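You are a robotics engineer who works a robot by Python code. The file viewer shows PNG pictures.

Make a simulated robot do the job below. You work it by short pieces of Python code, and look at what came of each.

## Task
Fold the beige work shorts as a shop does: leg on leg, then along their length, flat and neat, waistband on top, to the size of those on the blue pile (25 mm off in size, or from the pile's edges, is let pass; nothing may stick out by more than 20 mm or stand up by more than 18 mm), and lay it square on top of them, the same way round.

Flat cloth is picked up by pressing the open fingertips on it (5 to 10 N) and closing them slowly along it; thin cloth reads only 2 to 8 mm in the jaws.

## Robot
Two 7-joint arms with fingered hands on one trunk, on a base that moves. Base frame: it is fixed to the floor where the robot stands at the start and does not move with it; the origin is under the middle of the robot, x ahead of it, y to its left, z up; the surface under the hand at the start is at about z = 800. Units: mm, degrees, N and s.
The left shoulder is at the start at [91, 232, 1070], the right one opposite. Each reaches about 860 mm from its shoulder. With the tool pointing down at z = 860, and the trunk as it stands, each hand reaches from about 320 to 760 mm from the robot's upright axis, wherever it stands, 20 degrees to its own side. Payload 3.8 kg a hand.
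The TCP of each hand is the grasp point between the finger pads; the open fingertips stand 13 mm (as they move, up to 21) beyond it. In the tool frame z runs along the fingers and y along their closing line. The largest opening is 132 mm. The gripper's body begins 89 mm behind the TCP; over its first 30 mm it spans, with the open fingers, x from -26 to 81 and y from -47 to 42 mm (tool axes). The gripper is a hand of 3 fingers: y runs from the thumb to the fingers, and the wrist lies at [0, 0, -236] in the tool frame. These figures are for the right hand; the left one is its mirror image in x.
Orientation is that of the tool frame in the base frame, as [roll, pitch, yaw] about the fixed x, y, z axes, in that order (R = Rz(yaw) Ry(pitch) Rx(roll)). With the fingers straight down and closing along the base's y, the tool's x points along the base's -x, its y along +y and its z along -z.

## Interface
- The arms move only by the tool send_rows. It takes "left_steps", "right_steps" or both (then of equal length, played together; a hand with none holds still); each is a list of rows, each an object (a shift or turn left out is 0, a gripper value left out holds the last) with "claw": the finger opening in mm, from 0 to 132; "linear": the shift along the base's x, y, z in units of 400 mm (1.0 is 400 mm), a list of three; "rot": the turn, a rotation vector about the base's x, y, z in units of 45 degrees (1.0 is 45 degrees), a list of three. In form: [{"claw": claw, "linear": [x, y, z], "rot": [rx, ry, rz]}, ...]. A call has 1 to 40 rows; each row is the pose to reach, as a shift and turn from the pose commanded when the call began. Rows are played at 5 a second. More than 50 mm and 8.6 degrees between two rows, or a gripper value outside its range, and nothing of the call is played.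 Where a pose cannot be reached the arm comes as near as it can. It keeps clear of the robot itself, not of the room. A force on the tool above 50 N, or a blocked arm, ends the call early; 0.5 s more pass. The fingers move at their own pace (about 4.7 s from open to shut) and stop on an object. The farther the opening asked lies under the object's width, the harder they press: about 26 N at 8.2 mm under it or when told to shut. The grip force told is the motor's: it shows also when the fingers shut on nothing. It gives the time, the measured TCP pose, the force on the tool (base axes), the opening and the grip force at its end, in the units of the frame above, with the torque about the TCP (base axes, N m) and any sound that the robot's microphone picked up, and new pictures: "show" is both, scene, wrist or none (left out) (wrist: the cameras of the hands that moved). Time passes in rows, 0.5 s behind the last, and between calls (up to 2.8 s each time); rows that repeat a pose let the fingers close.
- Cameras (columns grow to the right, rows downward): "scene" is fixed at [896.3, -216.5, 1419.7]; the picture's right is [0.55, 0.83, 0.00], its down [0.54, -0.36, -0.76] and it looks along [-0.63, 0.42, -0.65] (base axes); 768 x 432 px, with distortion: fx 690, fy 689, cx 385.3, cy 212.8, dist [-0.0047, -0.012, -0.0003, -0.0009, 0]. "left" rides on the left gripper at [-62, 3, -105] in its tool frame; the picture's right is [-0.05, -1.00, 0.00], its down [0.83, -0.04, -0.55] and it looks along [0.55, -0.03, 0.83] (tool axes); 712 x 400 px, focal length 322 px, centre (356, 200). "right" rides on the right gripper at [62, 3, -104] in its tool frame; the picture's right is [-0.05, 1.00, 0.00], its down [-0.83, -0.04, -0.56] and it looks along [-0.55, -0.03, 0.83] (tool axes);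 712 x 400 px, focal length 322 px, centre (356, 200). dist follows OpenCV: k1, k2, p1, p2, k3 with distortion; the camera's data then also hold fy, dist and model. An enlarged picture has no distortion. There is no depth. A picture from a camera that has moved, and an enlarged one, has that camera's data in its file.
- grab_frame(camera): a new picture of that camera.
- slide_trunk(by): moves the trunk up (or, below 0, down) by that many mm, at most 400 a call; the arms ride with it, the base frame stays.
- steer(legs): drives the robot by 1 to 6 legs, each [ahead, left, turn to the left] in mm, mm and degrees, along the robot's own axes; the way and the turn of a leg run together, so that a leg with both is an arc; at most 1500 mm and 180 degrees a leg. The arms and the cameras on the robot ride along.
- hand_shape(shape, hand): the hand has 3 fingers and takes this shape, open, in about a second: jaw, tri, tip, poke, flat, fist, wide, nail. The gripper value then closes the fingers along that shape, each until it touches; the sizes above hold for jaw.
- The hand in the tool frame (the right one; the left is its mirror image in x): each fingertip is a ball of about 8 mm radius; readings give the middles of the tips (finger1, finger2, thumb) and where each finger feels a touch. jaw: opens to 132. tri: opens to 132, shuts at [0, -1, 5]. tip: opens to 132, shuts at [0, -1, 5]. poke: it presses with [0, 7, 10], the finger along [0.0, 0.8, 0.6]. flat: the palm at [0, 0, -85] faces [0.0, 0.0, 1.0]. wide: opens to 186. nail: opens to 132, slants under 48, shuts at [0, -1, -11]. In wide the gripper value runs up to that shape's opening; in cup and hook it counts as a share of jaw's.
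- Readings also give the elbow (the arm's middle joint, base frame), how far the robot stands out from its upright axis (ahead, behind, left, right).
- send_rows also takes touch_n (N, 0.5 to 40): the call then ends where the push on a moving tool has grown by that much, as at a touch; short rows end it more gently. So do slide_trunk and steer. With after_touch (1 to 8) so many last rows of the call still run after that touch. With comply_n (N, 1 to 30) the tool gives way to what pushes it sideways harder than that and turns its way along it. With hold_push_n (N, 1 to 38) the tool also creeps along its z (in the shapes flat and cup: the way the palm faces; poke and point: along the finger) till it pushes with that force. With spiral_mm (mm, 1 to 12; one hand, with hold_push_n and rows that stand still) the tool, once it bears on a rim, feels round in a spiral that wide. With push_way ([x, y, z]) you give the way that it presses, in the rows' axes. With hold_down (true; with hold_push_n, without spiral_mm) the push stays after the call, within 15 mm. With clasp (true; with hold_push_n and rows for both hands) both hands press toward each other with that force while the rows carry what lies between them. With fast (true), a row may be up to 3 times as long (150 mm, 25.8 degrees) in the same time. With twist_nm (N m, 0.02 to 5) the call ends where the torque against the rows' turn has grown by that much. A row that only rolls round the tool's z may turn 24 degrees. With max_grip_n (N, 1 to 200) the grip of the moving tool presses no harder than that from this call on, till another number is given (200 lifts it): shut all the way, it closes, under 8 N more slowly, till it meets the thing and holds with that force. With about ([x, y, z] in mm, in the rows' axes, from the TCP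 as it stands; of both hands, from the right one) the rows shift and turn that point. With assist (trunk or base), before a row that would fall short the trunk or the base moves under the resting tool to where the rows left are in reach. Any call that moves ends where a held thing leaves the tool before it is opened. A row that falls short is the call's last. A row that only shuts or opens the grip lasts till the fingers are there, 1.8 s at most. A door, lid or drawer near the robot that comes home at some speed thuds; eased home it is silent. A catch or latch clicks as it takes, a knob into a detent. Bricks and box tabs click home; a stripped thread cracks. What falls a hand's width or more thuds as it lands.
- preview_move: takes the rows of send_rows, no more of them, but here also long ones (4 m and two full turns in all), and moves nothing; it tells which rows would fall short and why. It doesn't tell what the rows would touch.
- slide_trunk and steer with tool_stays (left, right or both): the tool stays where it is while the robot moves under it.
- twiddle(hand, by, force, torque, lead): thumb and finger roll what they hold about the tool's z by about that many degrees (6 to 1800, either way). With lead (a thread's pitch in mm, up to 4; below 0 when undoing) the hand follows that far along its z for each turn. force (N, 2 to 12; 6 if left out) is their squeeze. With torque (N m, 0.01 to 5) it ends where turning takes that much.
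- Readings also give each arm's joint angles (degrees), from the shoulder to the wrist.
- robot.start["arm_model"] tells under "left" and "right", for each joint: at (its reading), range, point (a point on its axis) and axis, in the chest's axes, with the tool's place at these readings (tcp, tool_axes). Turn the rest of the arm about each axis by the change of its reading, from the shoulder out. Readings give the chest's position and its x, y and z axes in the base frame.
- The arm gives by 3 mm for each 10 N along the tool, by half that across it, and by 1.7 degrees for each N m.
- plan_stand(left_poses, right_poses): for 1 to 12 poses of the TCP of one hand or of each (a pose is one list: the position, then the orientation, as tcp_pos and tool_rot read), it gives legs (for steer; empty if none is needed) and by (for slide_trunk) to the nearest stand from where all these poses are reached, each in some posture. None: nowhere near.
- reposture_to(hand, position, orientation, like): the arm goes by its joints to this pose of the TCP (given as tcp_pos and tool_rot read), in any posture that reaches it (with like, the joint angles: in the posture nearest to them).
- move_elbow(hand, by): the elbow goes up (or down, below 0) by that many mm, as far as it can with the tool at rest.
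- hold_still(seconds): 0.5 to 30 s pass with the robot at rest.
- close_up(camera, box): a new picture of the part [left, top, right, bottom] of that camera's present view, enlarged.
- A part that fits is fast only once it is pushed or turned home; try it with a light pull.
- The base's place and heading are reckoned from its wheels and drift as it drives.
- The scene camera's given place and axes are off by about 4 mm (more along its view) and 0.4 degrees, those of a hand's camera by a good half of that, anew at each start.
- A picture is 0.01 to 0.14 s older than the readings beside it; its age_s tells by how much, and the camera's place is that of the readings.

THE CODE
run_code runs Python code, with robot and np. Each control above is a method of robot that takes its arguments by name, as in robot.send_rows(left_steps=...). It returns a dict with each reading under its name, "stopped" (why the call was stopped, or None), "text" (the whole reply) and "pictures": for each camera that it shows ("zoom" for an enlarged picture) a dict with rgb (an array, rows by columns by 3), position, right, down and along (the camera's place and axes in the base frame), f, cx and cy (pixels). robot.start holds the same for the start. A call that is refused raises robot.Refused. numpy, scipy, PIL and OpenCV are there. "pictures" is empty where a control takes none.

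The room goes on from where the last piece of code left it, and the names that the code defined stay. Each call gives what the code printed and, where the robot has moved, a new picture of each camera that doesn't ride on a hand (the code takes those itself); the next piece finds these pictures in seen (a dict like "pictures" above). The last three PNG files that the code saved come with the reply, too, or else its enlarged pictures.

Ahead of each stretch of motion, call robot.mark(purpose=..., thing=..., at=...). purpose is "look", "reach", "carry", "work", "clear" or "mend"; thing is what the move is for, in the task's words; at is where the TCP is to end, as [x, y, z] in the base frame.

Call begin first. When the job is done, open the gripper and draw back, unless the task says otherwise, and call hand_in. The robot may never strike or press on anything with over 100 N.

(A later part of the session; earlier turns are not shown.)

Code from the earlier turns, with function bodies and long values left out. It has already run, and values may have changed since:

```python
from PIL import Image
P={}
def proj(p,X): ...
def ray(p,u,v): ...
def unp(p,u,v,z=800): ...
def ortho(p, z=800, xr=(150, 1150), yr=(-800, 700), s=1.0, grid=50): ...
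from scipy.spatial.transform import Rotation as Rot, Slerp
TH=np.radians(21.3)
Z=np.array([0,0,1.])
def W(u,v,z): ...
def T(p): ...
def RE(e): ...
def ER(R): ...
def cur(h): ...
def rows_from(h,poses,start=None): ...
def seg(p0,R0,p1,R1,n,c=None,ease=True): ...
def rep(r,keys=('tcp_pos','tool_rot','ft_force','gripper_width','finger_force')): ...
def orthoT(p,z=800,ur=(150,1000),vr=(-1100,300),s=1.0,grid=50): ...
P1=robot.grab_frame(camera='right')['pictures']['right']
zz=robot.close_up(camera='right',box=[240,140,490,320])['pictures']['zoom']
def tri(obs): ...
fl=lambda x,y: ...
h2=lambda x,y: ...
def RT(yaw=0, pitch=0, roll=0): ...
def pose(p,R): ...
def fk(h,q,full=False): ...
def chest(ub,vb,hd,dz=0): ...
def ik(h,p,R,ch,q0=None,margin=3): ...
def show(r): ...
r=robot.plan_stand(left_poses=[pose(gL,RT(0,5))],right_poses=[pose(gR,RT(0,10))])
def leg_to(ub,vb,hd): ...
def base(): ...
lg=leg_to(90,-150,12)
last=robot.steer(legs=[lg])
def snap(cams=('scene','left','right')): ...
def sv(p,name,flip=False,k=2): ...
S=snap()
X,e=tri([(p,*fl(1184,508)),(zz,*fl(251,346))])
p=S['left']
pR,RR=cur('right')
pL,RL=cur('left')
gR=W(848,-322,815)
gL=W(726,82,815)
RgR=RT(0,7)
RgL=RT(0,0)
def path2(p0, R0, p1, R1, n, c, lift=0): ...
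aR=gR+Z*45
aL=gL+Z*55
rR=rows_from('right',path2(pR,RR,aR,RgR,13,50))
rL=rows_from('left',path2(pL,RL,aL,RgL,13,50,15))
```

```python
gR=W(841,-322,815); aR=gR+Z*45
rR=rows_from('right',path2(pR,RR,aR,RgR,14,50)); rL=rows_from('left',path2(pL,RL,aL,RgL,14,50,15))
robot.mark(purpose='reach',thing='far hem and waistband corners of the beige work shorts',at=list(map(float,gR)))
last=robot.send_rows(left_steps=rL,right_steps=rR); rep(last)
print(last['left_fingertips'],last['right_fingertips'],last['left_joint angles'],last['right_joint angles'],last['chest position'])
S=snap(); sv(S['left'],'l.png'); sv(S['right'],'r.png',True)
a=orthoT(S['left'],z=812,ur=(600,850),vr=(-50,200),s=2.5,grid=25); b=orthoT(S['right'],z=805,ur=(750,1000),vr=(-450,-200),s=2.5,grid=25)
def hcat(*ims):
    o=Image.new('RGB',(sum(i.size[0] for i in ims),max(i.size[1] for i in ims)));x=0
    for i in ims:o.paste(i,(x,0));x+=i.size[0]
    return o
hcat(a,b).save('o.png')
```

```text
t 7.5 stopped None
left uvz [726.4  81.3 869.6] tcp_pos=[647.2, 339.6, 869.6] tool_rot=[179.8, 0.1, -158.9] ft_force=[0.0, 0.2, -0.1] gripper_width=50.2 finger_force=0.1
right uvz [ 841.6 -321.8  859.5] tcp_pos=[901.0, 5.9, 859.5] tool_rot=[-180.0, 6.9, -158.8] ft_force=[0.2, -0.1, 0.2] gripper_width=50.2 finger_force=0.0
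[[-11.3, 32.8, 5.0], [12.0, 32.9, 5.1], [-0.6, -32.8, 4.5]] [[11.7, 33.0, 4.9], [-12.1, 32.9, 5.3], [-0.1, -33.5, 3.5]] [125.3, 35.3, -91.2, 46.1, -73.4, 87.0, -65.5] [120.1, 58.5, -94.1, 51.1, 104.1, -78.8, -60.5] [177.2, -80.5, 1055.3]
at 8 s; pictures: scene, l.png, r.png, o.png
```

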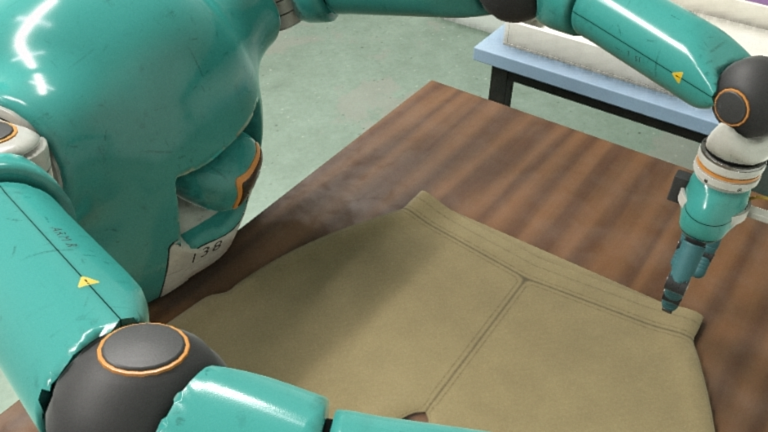

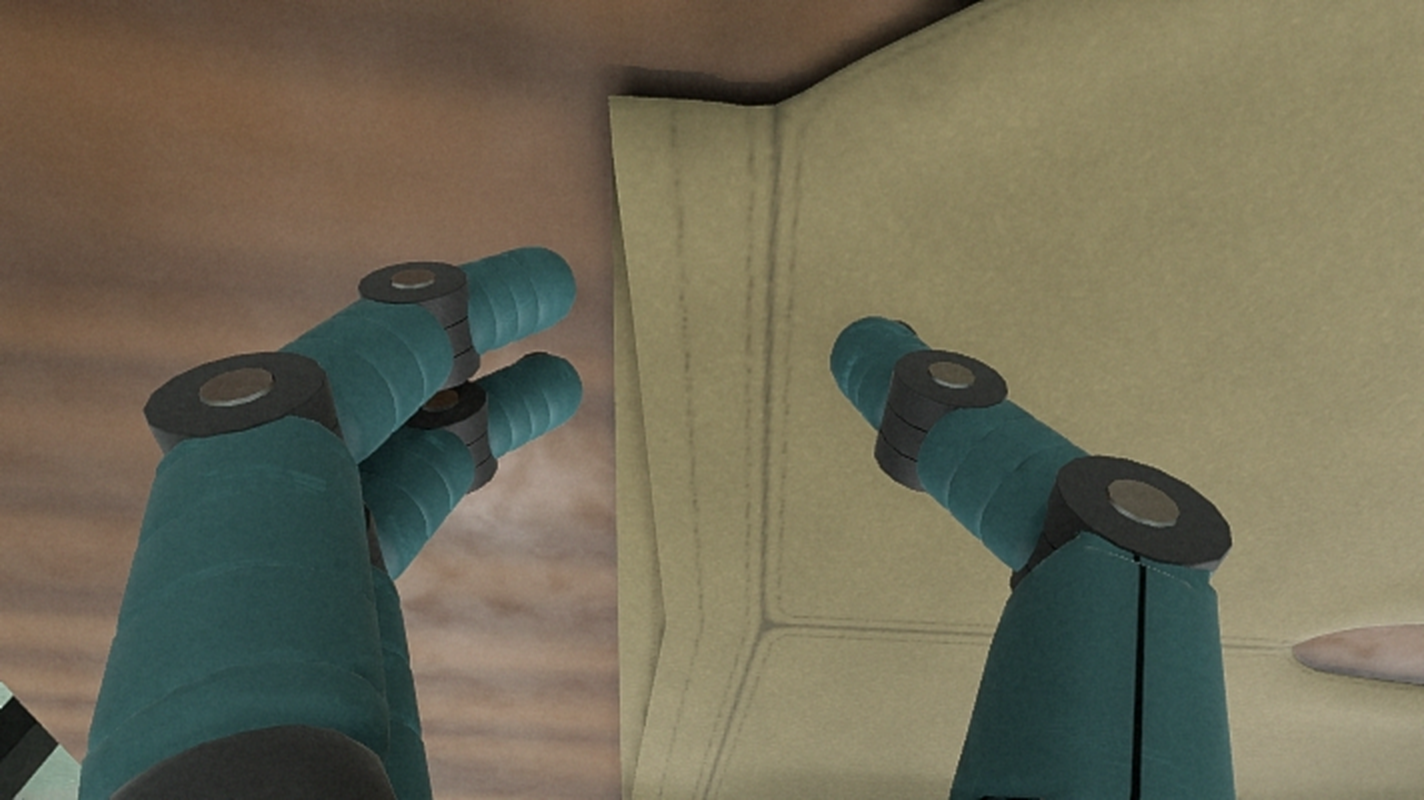

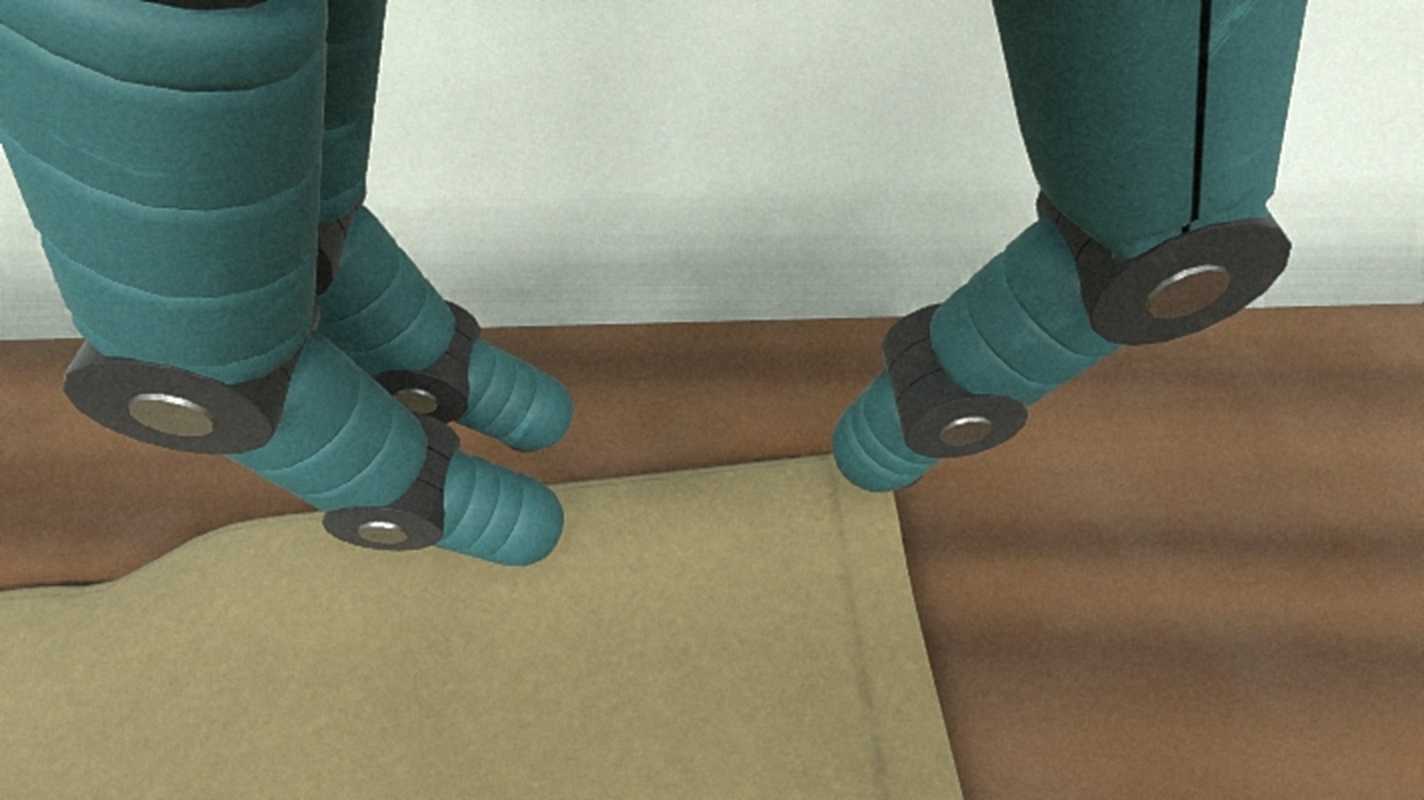

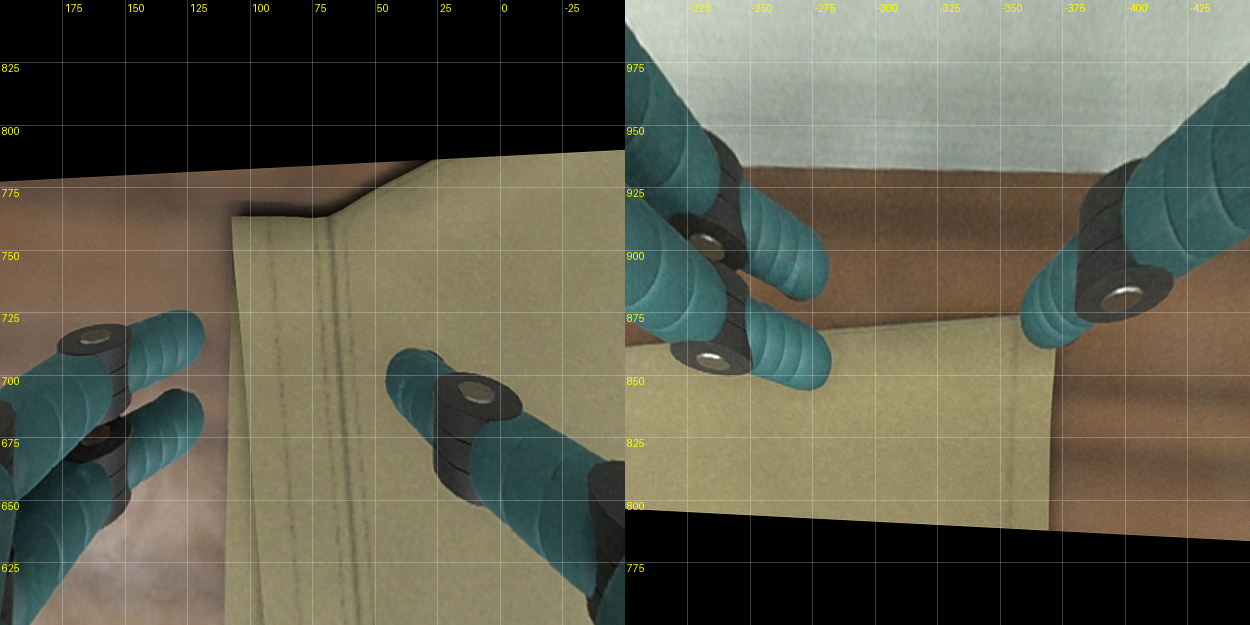

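```python
pR,RR=cur('right');pL,RL=cur('left')
gR=W(842,-325,828); gL=W(738,62,830)
robot.mark(purpose='reach',thing='far hem and waistband corners of the beige work shorts',at=list(map(float,gR-Z*10)))
last=robot.send_rows(left_steps=rows_from('left',path2(pL,RL,gL,RgL,4,50)),right_steps=rows_from('right',path2(pR,RR,gR,RgR,4,50))); rep(last)
still=[{'linear':[0,0,0]}]*7
last=robot.send_rows(left_steps=still,right_steps=still,hold_push_n=7); rep(last); print(last['text'])
S=snap(); sv(S['left'],'l.png'); sv(S['right'],'r.png',True)
```

```text
t 8.8 stopped None
left uvz [737.7  62.9 830.4] tcp_pos=[664.5, 326.6, 830.4] tool_rot=[179.9, 0.0, -158.3] ft_force=[-0.3, 0.2, 0.1] gripper_width=50.2 finger_force=0.0
right uvz [ 841.7 -324.9  828. ] tcp_pos=[902.2, 3.0, 828.0] tool_rot=[-179.9, 6.9, -158.8] ft_force=[0.1, 0.1, 0.1] gripper_width=50.2 finger_force=0.2
t 10.7 stopped None
left uvz [737.6  62.5 818.1] tcp_pos=[664.5, 326.2, 818.1] tool_rot=[179.7, 0.3, -158.3] ft_force=[0.7, 0.4, 7.0] gripper_width=49.9 finger_force=0.1
right uvz [ 843.  -324.5  819.4] tcp_pos=[903.3, 3.9, 819.4] tool_rot=[179.5, 7.1, -158.9] ft_force=[-1.1, -0.4, 9.3] gripper_width=49.2 finger_force=0.0
time_s: 10.7
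left_tcp_pos: [664.5, 326.2, 818.1]
left_tool_rot: [179.7, 0.3, -158.3]
left_ft_force: [0.7, 0.4, 7.0]
left_mean force: [0.16, 0.37, 2.75]
left_ft_torque: [0.21, 0.1, -0.01]
left_gripper_width: 49.9
left_finger_force: 0.1
left_shape: jaw
left_fingertips: [[-11.3, 32.8, 5.0], [12.0, 32.9, 5.1], [-0.6, -32.8, 4.5]]
left_joint angles: [121.1, 28.5, -91.8, 38.4, -74.9, 83.4, -66.8]
left_elbow: [368.2, 304.1, 1079.9]
right_tcp_pos: [903.3, 3.9, 819.4]
right_tool_rot: [179.5, 7.1, -158.9]
right_ft_force: [-1.1, -0.4, 9.3]
right_mean force: [-0.44, -0.18, 3.81]
right_ft_torque: [0.21, 0.18, 0.03]
right_gripper_width: 49.2
right_finger_force: 0.0
right_shape: jaw
right_fingertips: [[12.1, 31.4, 5.7], [-12.1, 32.9, 5.3], [0.0, -33.8, 4.7]]
right_joint angles: [115.5, 57.6, -93.0, 50.5, 103.2, -74.9, -60.9]
right_elbow: [665.0, -214.9, 1089.9]
left joints allow a turn about the tool's z of: [100.0, -240.0]
right joints allow a turn about the tool's z of: [230.0, -110.0]
trunk travel left (down, up): [-358.0, 124.0]
robot x, y, heading: [139.4, -102.0, 33.3]
stands out: [760.0, 280.0, 310.0, 450.0]
chest position: [175.9, -81.0, 1055.5]
chest axes: [[0.736, 0.4811, -0.4764], [-0.5473, 0.837, -0.0003], [0.3986, 0.2609, 0.8792]]
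at 11 s; pictures: scene, l.png, r.png
```

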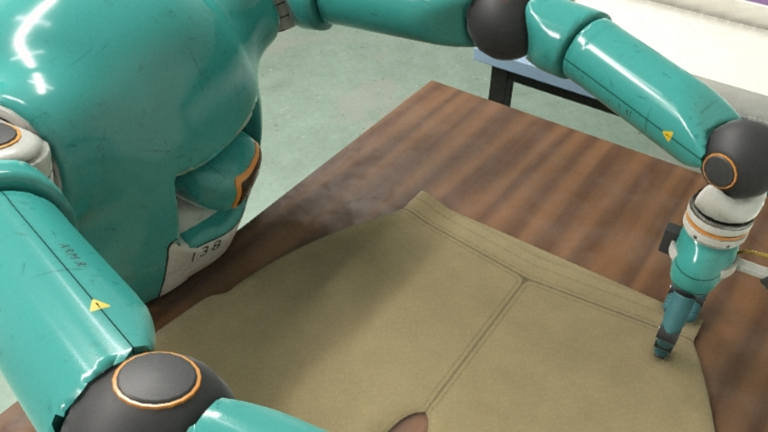

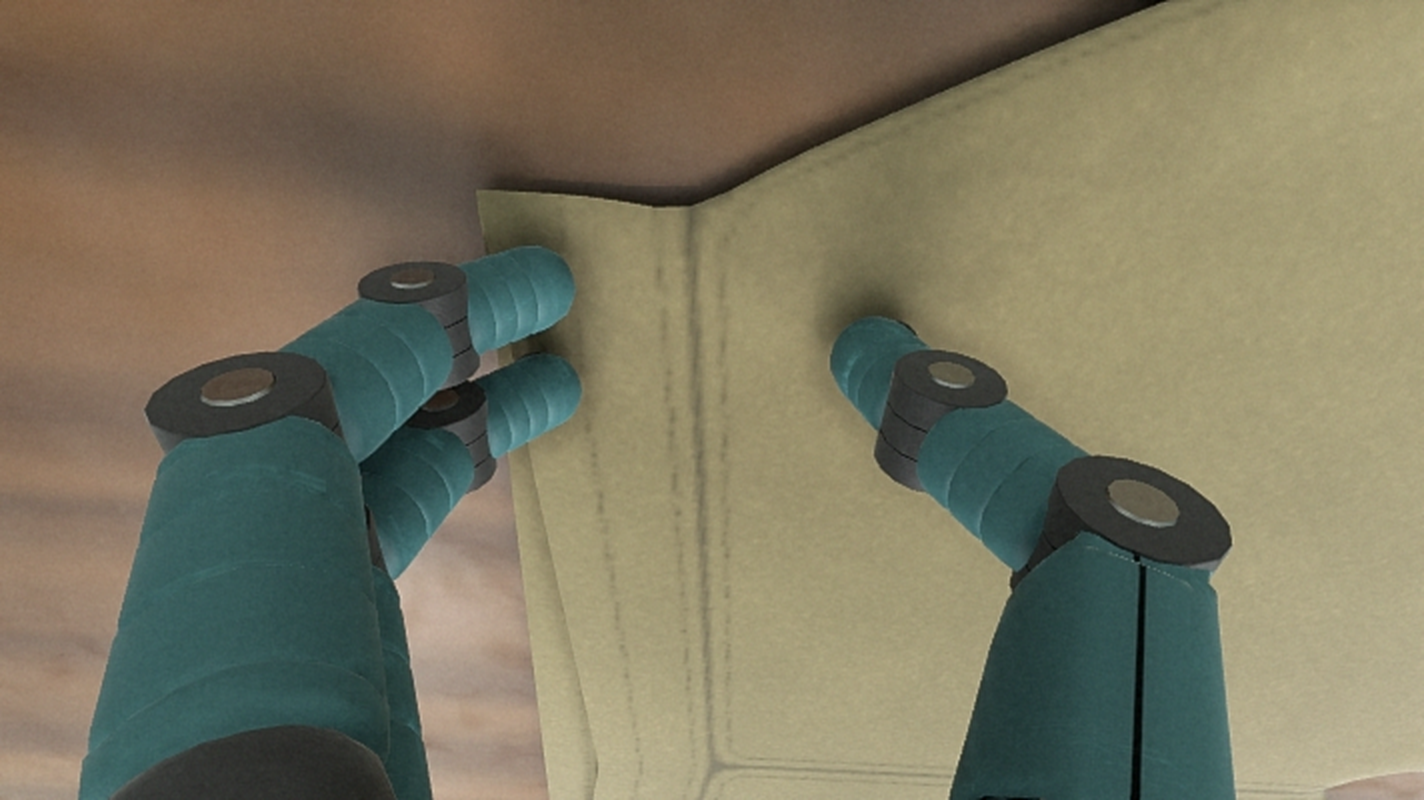

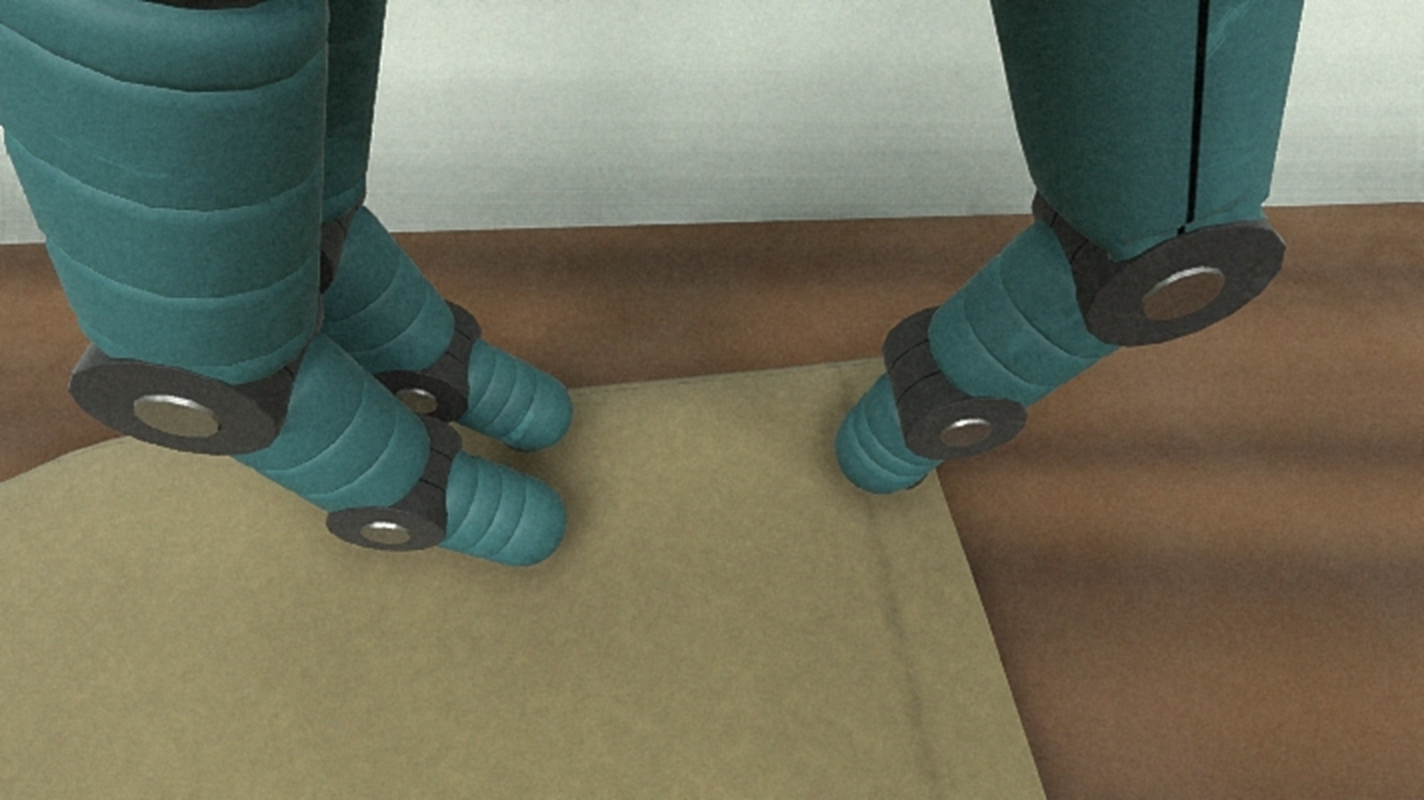

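```python
def tq(h):
    f=np.array(last[h+'_ft_force']);t=np.array(last[h+'_ft_torque'])
    return 'F',T(f),'tau(mNm)',T(t*1000)
def rw(d=(0,0,0),rv=(0,0,0),c=None):
    r={'linear':list(map(float,W(*d)/400)),'rot':list(map(float,W(*rv)/45))}
    if c is not None:r['claw']=float(c)
    return r
robot.mark(purpose='reach',thing='pinch the far corners of the beige work shorts',at=list(map(float,W(843,-305,819))))
L=[rw((0,0,0),(1,0,0),50),rw((0,-2,0),(1.6,0,0),46),rw((0,-4,0),(1.6,0,0),42)]
R=[rw((0,0,0),(1.2,0,0),50),rw((0,2,0),(2.2,0,0),46),rw((0,4,0),(2.2,0,0),42)]
last=robot.send_rows(left_steps=L,right_steps=R,hold_push_n=7); rep(last); print(tq('left'),tq('right'));print(last['left_fingertips'],last['right_fingertips'])
print([l for l in last['text'].split('\n') if 'touch' in l])
S=snap(); sv(S['left'],'l.png'); sv(S['right'],'r.png',True)
```

```text
t 11.8 stopped None
left uvz [737.7  58.7 815.5] tcp_pos=[666.0, 322.7, 815.5] tool_rot=[178.6, 0.1, -158.3] ft_force=[0.2, 0.7, 1.3] gripper_width=25.7 finger_force=6.5
right uvz [ 843.7 -319.3  817.2] tcp_pos=[902.0, 9.0, 817.2] tool_rot=[177.7, 7.3, -159.1] ft_force=[-1.0, 1.3, 4.9] gripper_width=27.1 finger_force=4.5
('F', array([0.4, 0.6, 1.3]), 'tau(mNm)', array([46.1, 35.7,  0. ])) ('F', array([-0.5,  1.6,  4.9]), 'tau(mNm)', array([103.6,  45.5, -10. ]))
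[[-12.3, 13.8, 1.8], [12.7, 15.7, 1.8], [-0.3, -12.2, -0.4]] [[12.5, 17.6, 3.0], [-12.6, 17.6, 3.2], [-0.5, -13.1, 0.4]]
[]
at 12 s; pictures: scene, l.png, r.png
```

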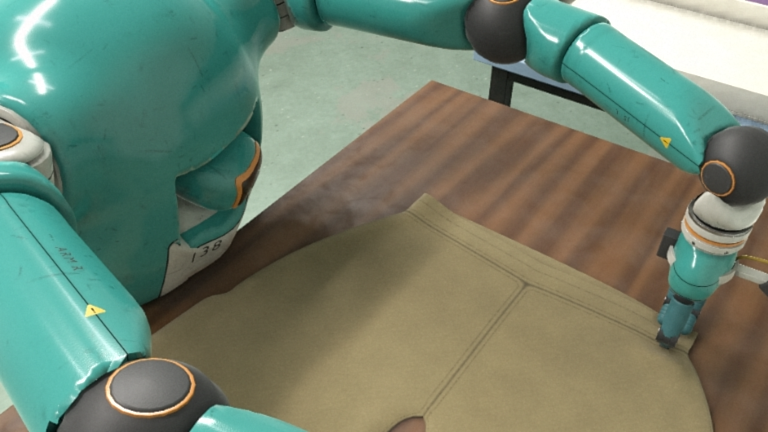

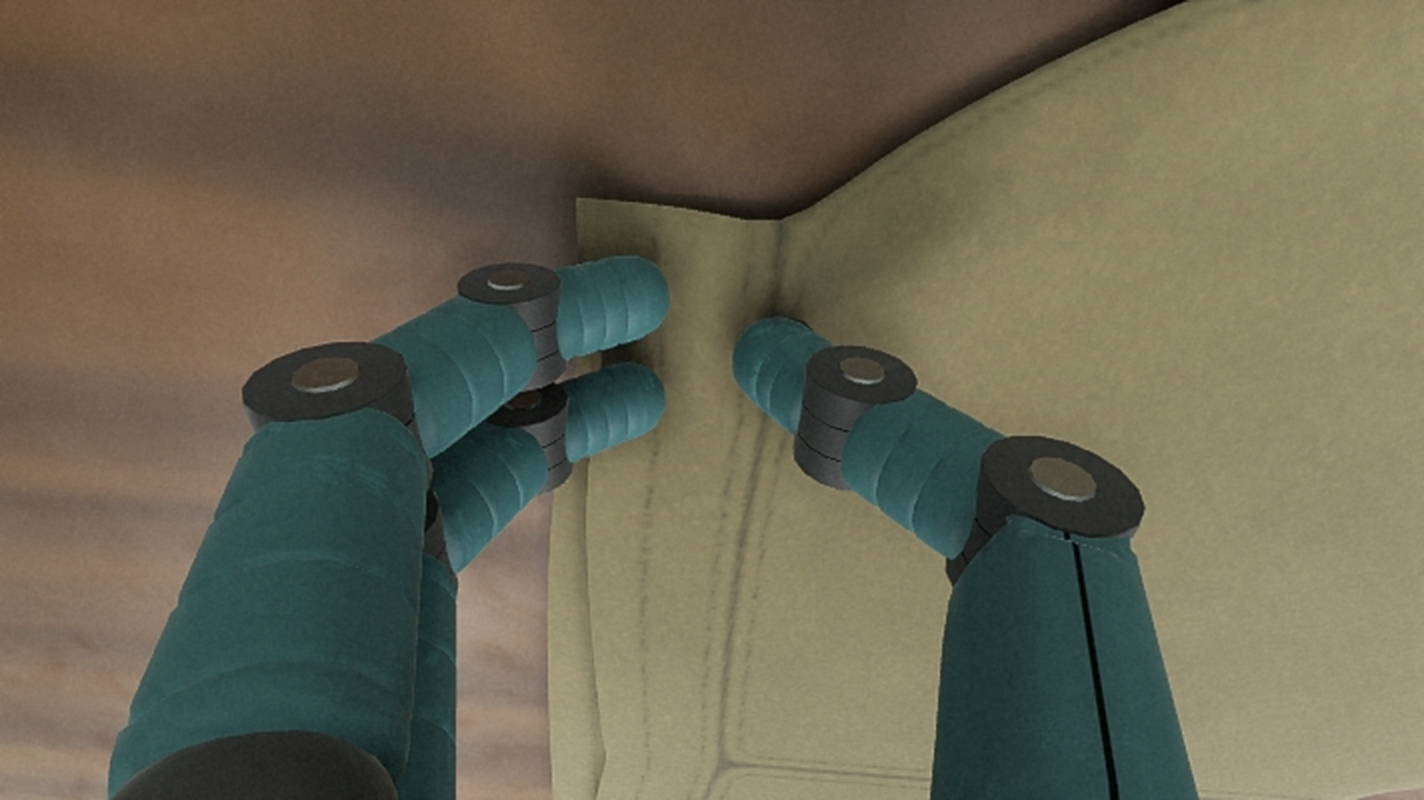

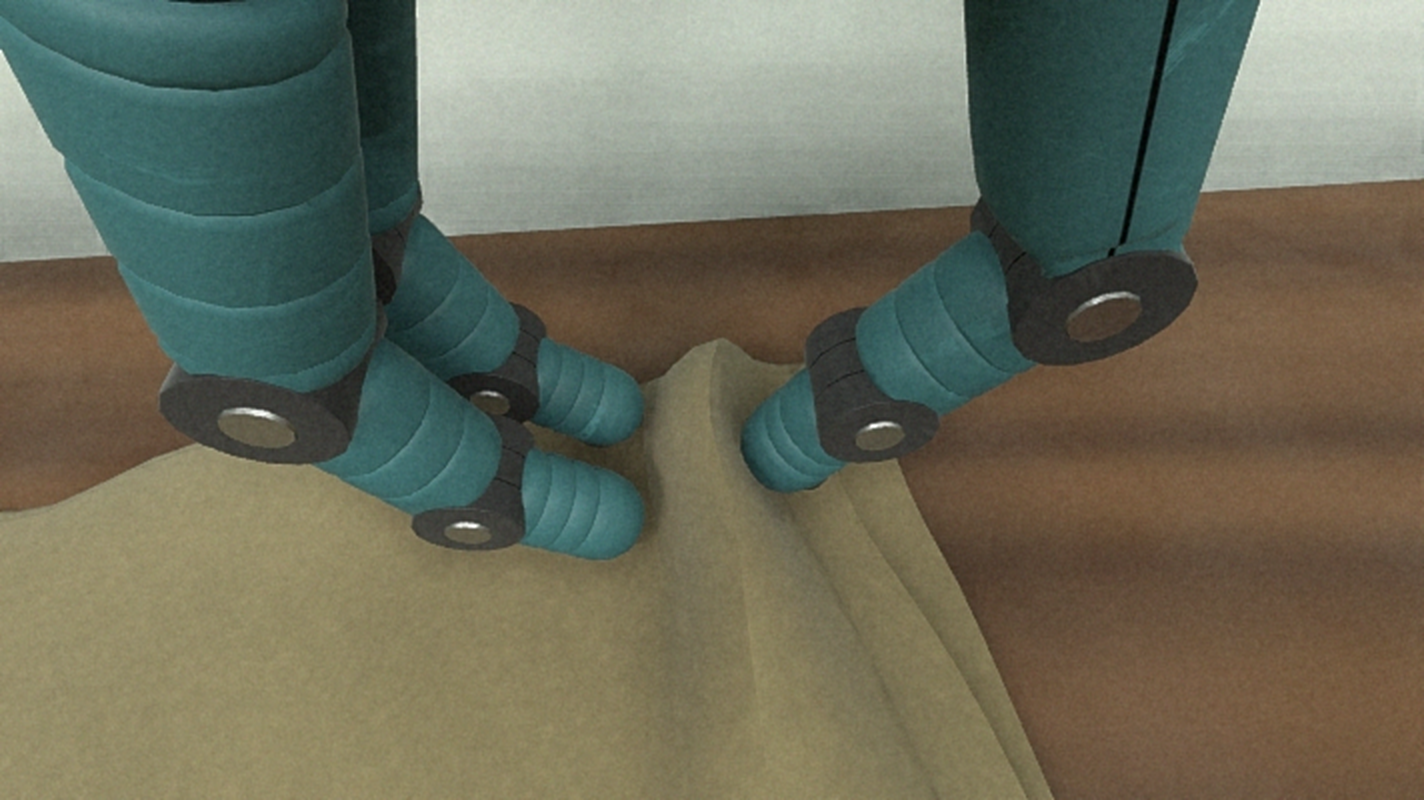

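```python
print(last['text'])
def zoom(c,box,name,flip=False):
    z=robot.close_up(camera=c,box=box)['pictures']['zoom']; sv(z,name,flip); return z
zoom('left',[240,70,480,260],'z1.png'); zoom('scene',[600,270,760,380],'z2.png')
```

```text
time_s: 11.8
left_tcp_pos: [666.0, 322.7, 815.5]
left_tool_rot: [178.6, 0.1, -158.3]
left_ft_force: [0.2, 0.7, 1.3]
left_ft_torque: [0.03, 0.05, 0.0]
left_gripper_width: 25.7
left_finger_force: 6.5
left_shape: jaw
left_fingertips: [[-12.3, 13.8, 1.8], [12.7, 15.7, 1.8], [-0.3, -12.2, -0.4]]
left_joint angles: [121.3, 27.2, -92.3, 37.4, -75.3, 83.8, -66.4]
left_elbow: [371.2, 297.9, 1077.9]
right_tcp_pos: [902.0, 9.0, 817.2]
right_tool_rot: [177.7, 7.3, -159.1]
right_ft_force: [-1.0, 1.3, 4.9]
right_ft_torque: [0.08, 0.08, -0.01]
right_gripper_width: 27.1
right_finger_force: 4.5
right_shape: jaw
right_fingertips: [[12.5, 17.6, 3.0], [-12.6, 17.6, 3.2], [-0.5, -13.1, 0.4]]
right_joint angles: [114.9, 58.3, -92.0, 51.4, 103.8, -73.8, -60.8]
right_elbow: [665.9, -218.9, 1087.9]
left joints allow a turn about the tool's z of: [100.0, -240.0]
right joints allow a turn about the tool's z of: [240.0, -110.0]
trunk travel left (down, up): [-358.0, 124.0]
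robot x, y, heading: [139.4, -102.0, 33.3]
stands out: [760.0, 280.0, 300.0, 450.0]
chest position: [176.6, -80.3, 1055.2]
chest axes: [[0.7355, 0.4809, -0.4773], [-0.5474, 0.8369, -0.0003], [0.3993, 0.2615, 0.8787]]
at 12 s; pictures: z1.png, z2.png
```

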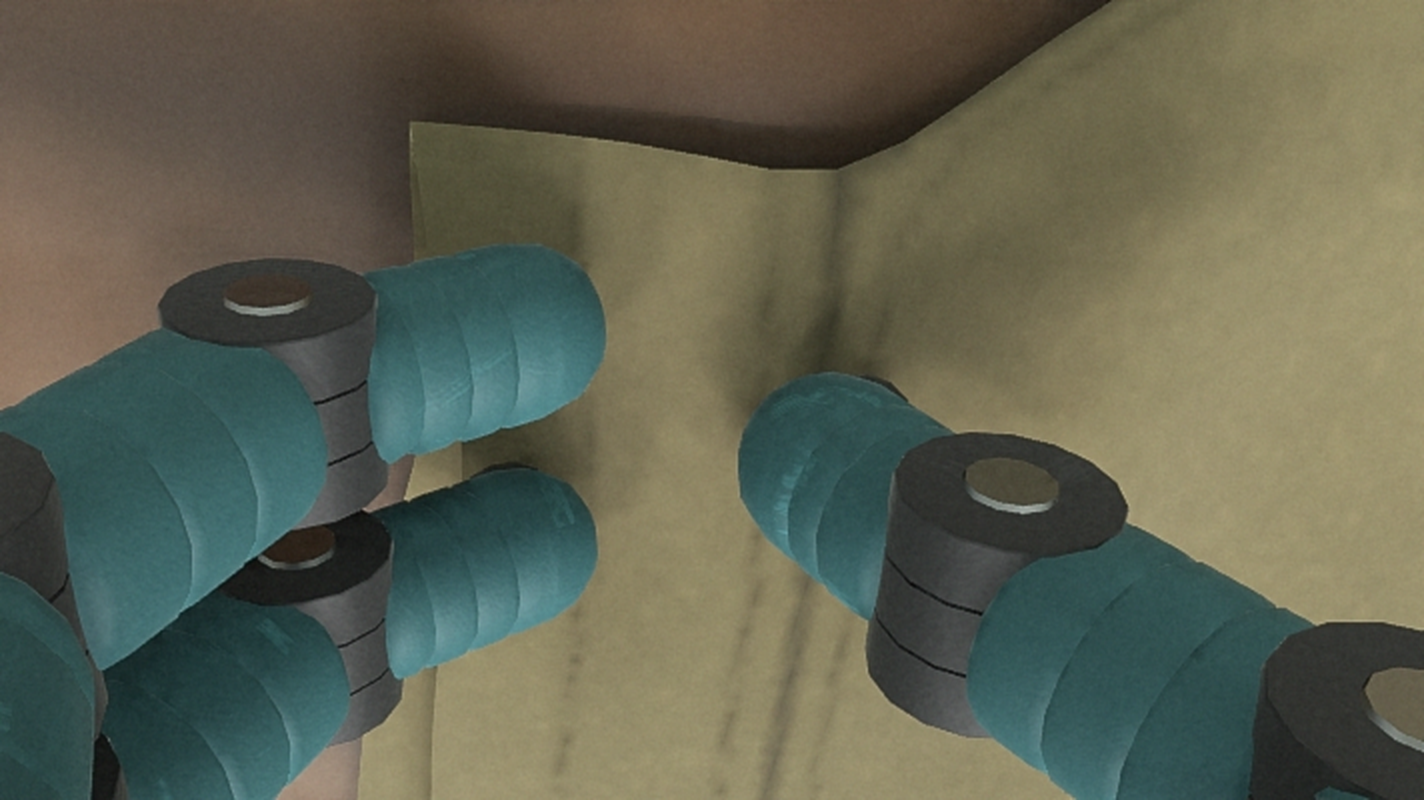

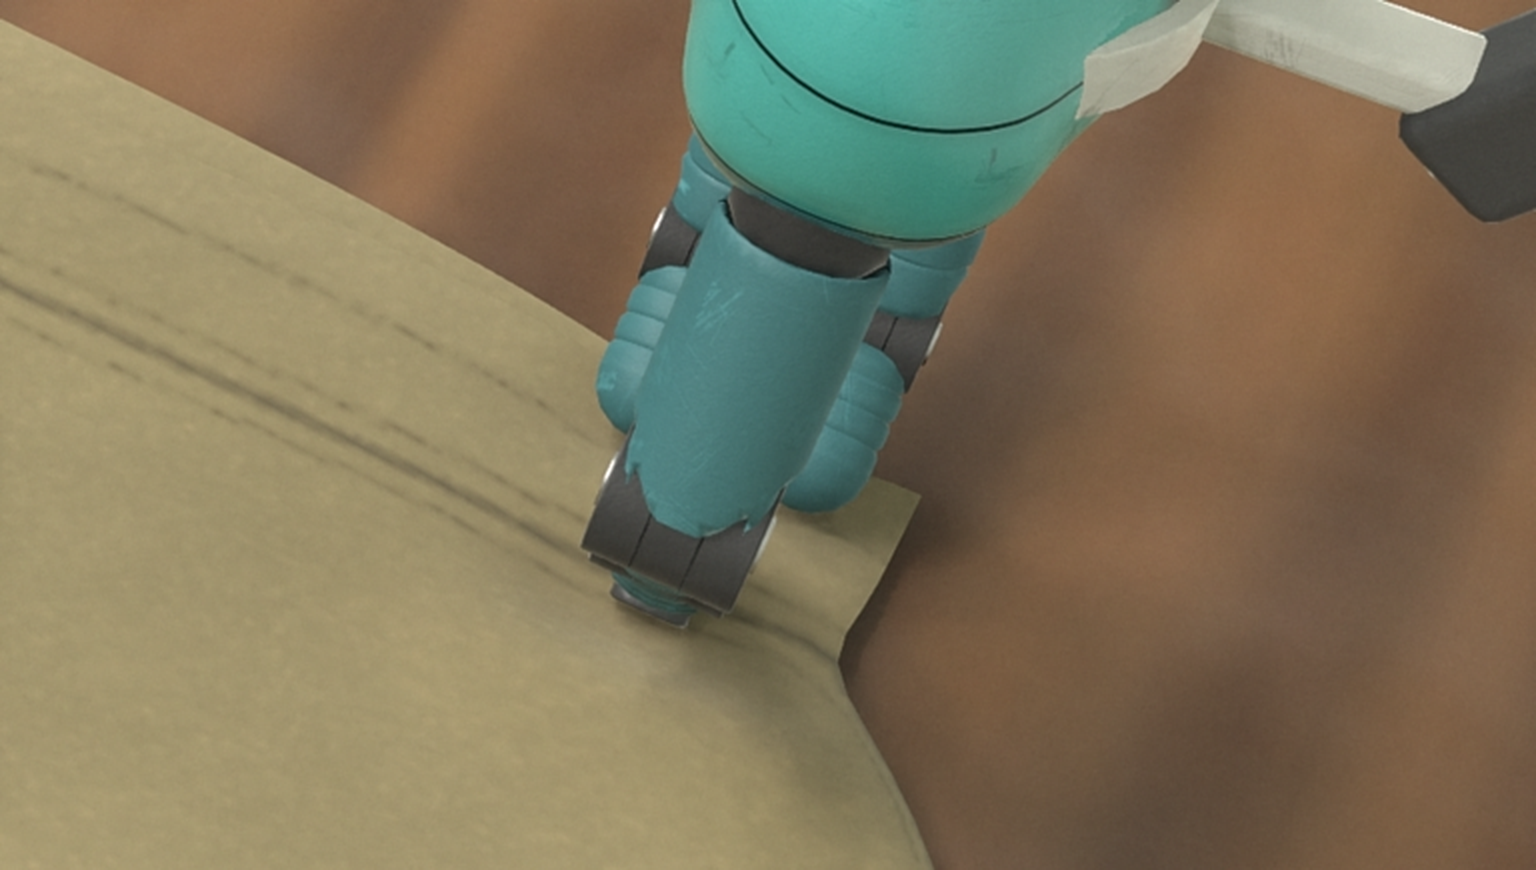

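```python
p=S['left']
print('waist corner',T(unp(p,*h2(577,198),z=808)),'seam at side',T(unp(p,*h2(780,218),z=808)),'hip',T(unp(p,*h2(1000,90),z=806)))
robot.mark(purpose='mend',thing='pinch the far waistband corner of the beige work shorts anew',at=list(map(float,W(738,42,817))))
L=[rw((0,0,5),(0.5,0,0),60)]+[rw((0,-4*i,8),(0.5+0.5*i,0,0),60) for i in (1,2,3,4)]+[rw((0,-16,8),(2.5,0,0),60),rw((0,-16,7),(2.5,0,0),60),rw((0,-16,4),(2.5,0,0),60)]
R=[rw((0,0,-0.5),(0.7,0,0),39),rw((0,1,-1),(1.5,0,0),36),rw((0,2,-1.5),(1.5,0,0),20)]+[rw((0,3,-1.5),(1.5,0,0),0)]*5
last=robot.send_rows(left_steps=L,right_steps=R); rep(last); print(tq('left'),tq('right'));print(last['left_fingertips'],last['right_fingertips'])
last=robot.send_rows(left_steps=[rw()]*6,hold_push_n=8); rep(last); print(tq('left'),tq('right'));print(last['left_fingertips'],last['right_fingertips'])
S=snap(); sv(S['left'],'l.png'); sv(S['right'],'r.png',True)
```

```text
waist corner [765.2  83.9 808. ] seam at side [764.1  47.9 808. ] hip [786.6  14.8 806. ]
t 14.3 stopped None
left uvz [737.4  42.3 820. ] tcp_pos=[671.6, 307.3, 820.0] tool_rot=[176.2, 0.0, -158.3] ft_force=[0.4, -0.1, 3.3] gripper_width=60.0 finger_force=0.0
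right uvz [ 843.7 -317.5  817. ] tcp_pos=[901.4, 10.7, 817.0] tool_rot=[176.0, 7.2, -159.3] ft_force=[-1.1, 0.5, 5.8] gripper_width=10.3 finger_force=26.0
('F', array([ 0.3, -0.2,  3.3]), 'tau(mNm)', array([-157.9,    7.9,   20. ])) ('F', array([-0.8,  0.9,  5.8]), 'tau(mNm)', array([ 38.4,  70.9, -20. ]))
[[-12.0, 38.3, 5.0], [11.9, 38.1, 4.2], [-0.4, -38.3, 3.7]] [[11.7, 8.0, 3.1], [-11.5, 7.9, 2.6], [-0.1, -4.8, -0.1]]
t 15.9 stopped None
left uvz [737.5  42.1 819.5] tcp_pos=[671.8, 307.1, 819.5] tool_rot=[176.6, 0.1, -158.3] ft_force=[-0.2, -0.5, 8.2] gripper_width=59.5 finger_force=0.1
right uvz [ 843.6 -317.4  817.2] tcp_pos=[901.3, 10.7, 817.2] tool_rot=[176.0, 7.3, -159.3] ft_force=[-0.6, 0.9, 5.8] gripper_width=9.8 finger_force=26.3
('F', array([-0.4, -0.4,  8.2]), 'tau(mNm)', array([-367.6,   -6.9,    0. ])) ('F', array([-0.2,  1.1,  5.8]), 'tau(mNm)', array([ 16.1,  68.9, -30. ]))
[[-12.0, 38.3, 5.0], [11.9, 38.1, 4.2], [-0.4, -38.3, 3.7]] [[11.7, 8.0, 3.1], [-11.5, 7.9, 2.6], [-0.1, -4.8, -0.1]]
at 16 s; pictures: scene, l.png, r.png
```

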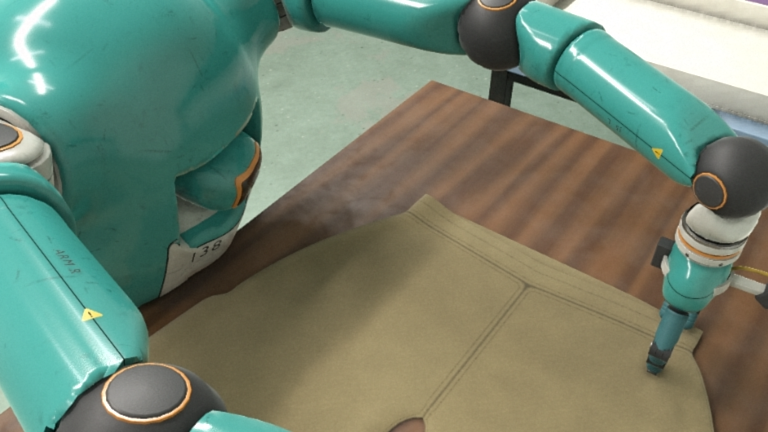

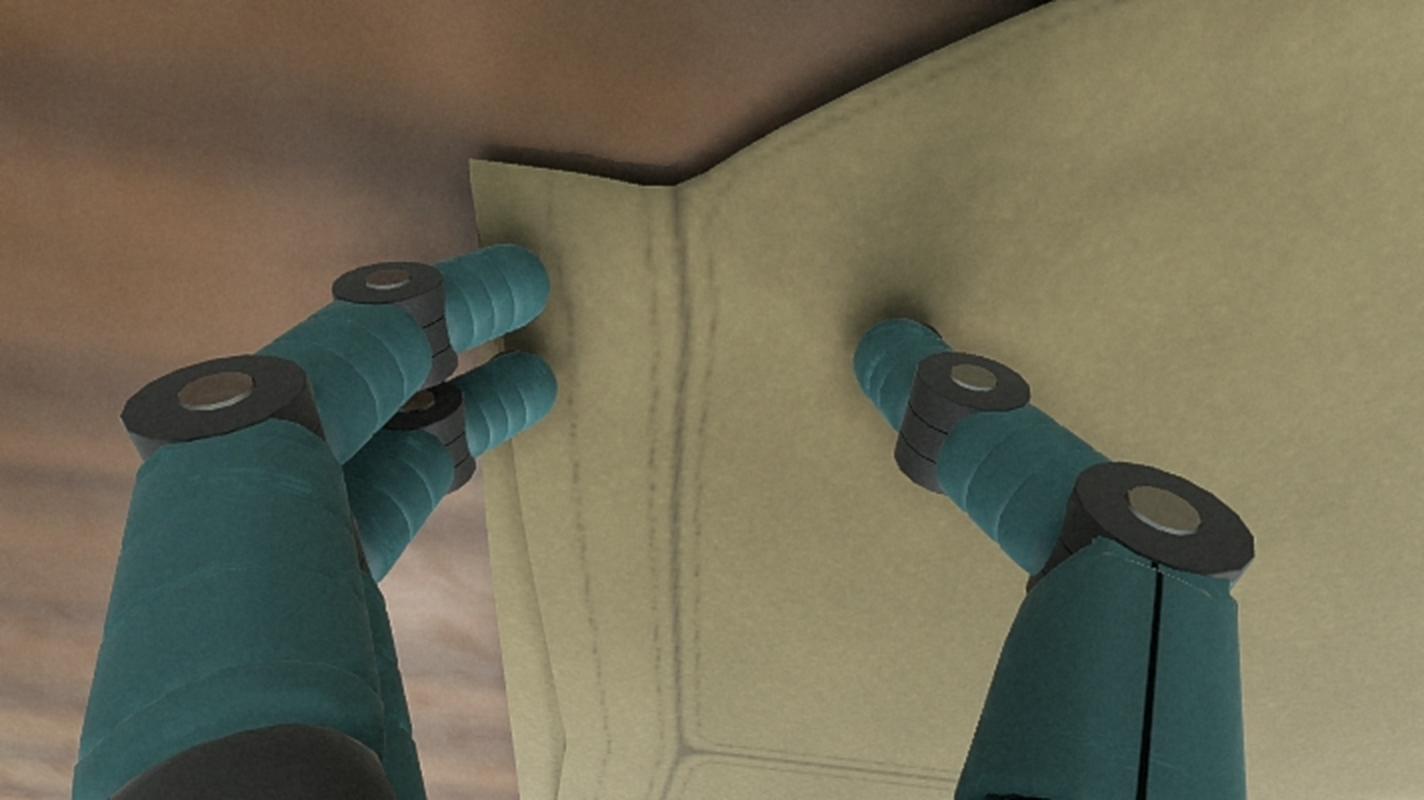

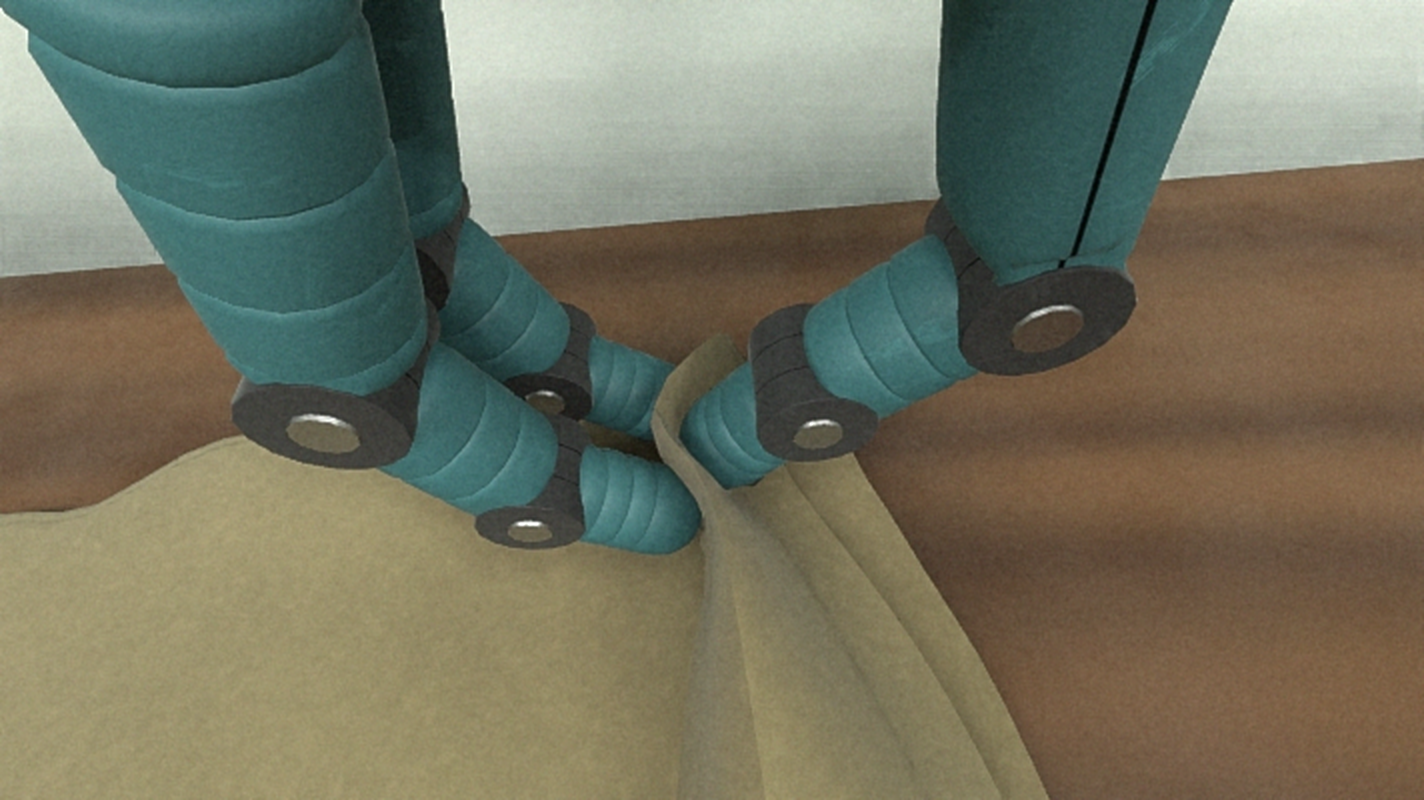

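```python
robot.mark(purpose='reach',thing='pinch the far waistband corner of the beige work shorts',at=list(map(float,W(738,36,815))))
L=[rw((0,0,-1),(-0.5,0,0),56),rw((0,-1,-2.5),(-0.5,0,0),56),rw((0,-2,-3.5),(0,0,0),53),rw((0,-3,-4),(0.3,0,0),53)]
last=robot.send_rows(left_steps=L,hold_push_n=9); rep(last); print(tq('left'),tq('right'));print(last['left_fingertips'],last['right_fingertips'])
S=snap(); sv(S['left'],'l.png')
```

```text
t 17.2 stopped None
left uvz [737.9  37.4 817.8] tcp_pos=[673.9, 302.9, 817.8] tool_rot=[176.7, 0.3, -158.5] ft_force=[1.4, -1.8, 11.5] gripper_width=41.0 finger_force=1.9
right uvz [ 843.6 -317.5  817.2] tcp_pos=[901.3, 10.6, 817.2] tool_rot=[175.9, 7.3, -159.3] ft_force=[-0.5, 0.9, 5.9] gripper_width=9.8 finger_force=25.9
('F', array([ 0.7, -2.2, 11.5]), 'tau(mNm)', array([-382.6,    9.7,   30. ])) ('F', array([-0.1,  1. ,  5.9]), 'tau(mNm)', array([ 60.6,  73. , -30. ]))
[[-12.4, 26.6, 5.3], [11.4, 26.9, 4.9], [-0.4, -27.3, 3.3]] [[11.7, 8.0, 3.1], [-11.5, 7.9, 2.6], [-0.1, -4.8, -0.1]]
at 17 s; pictures: scene, l.png
```

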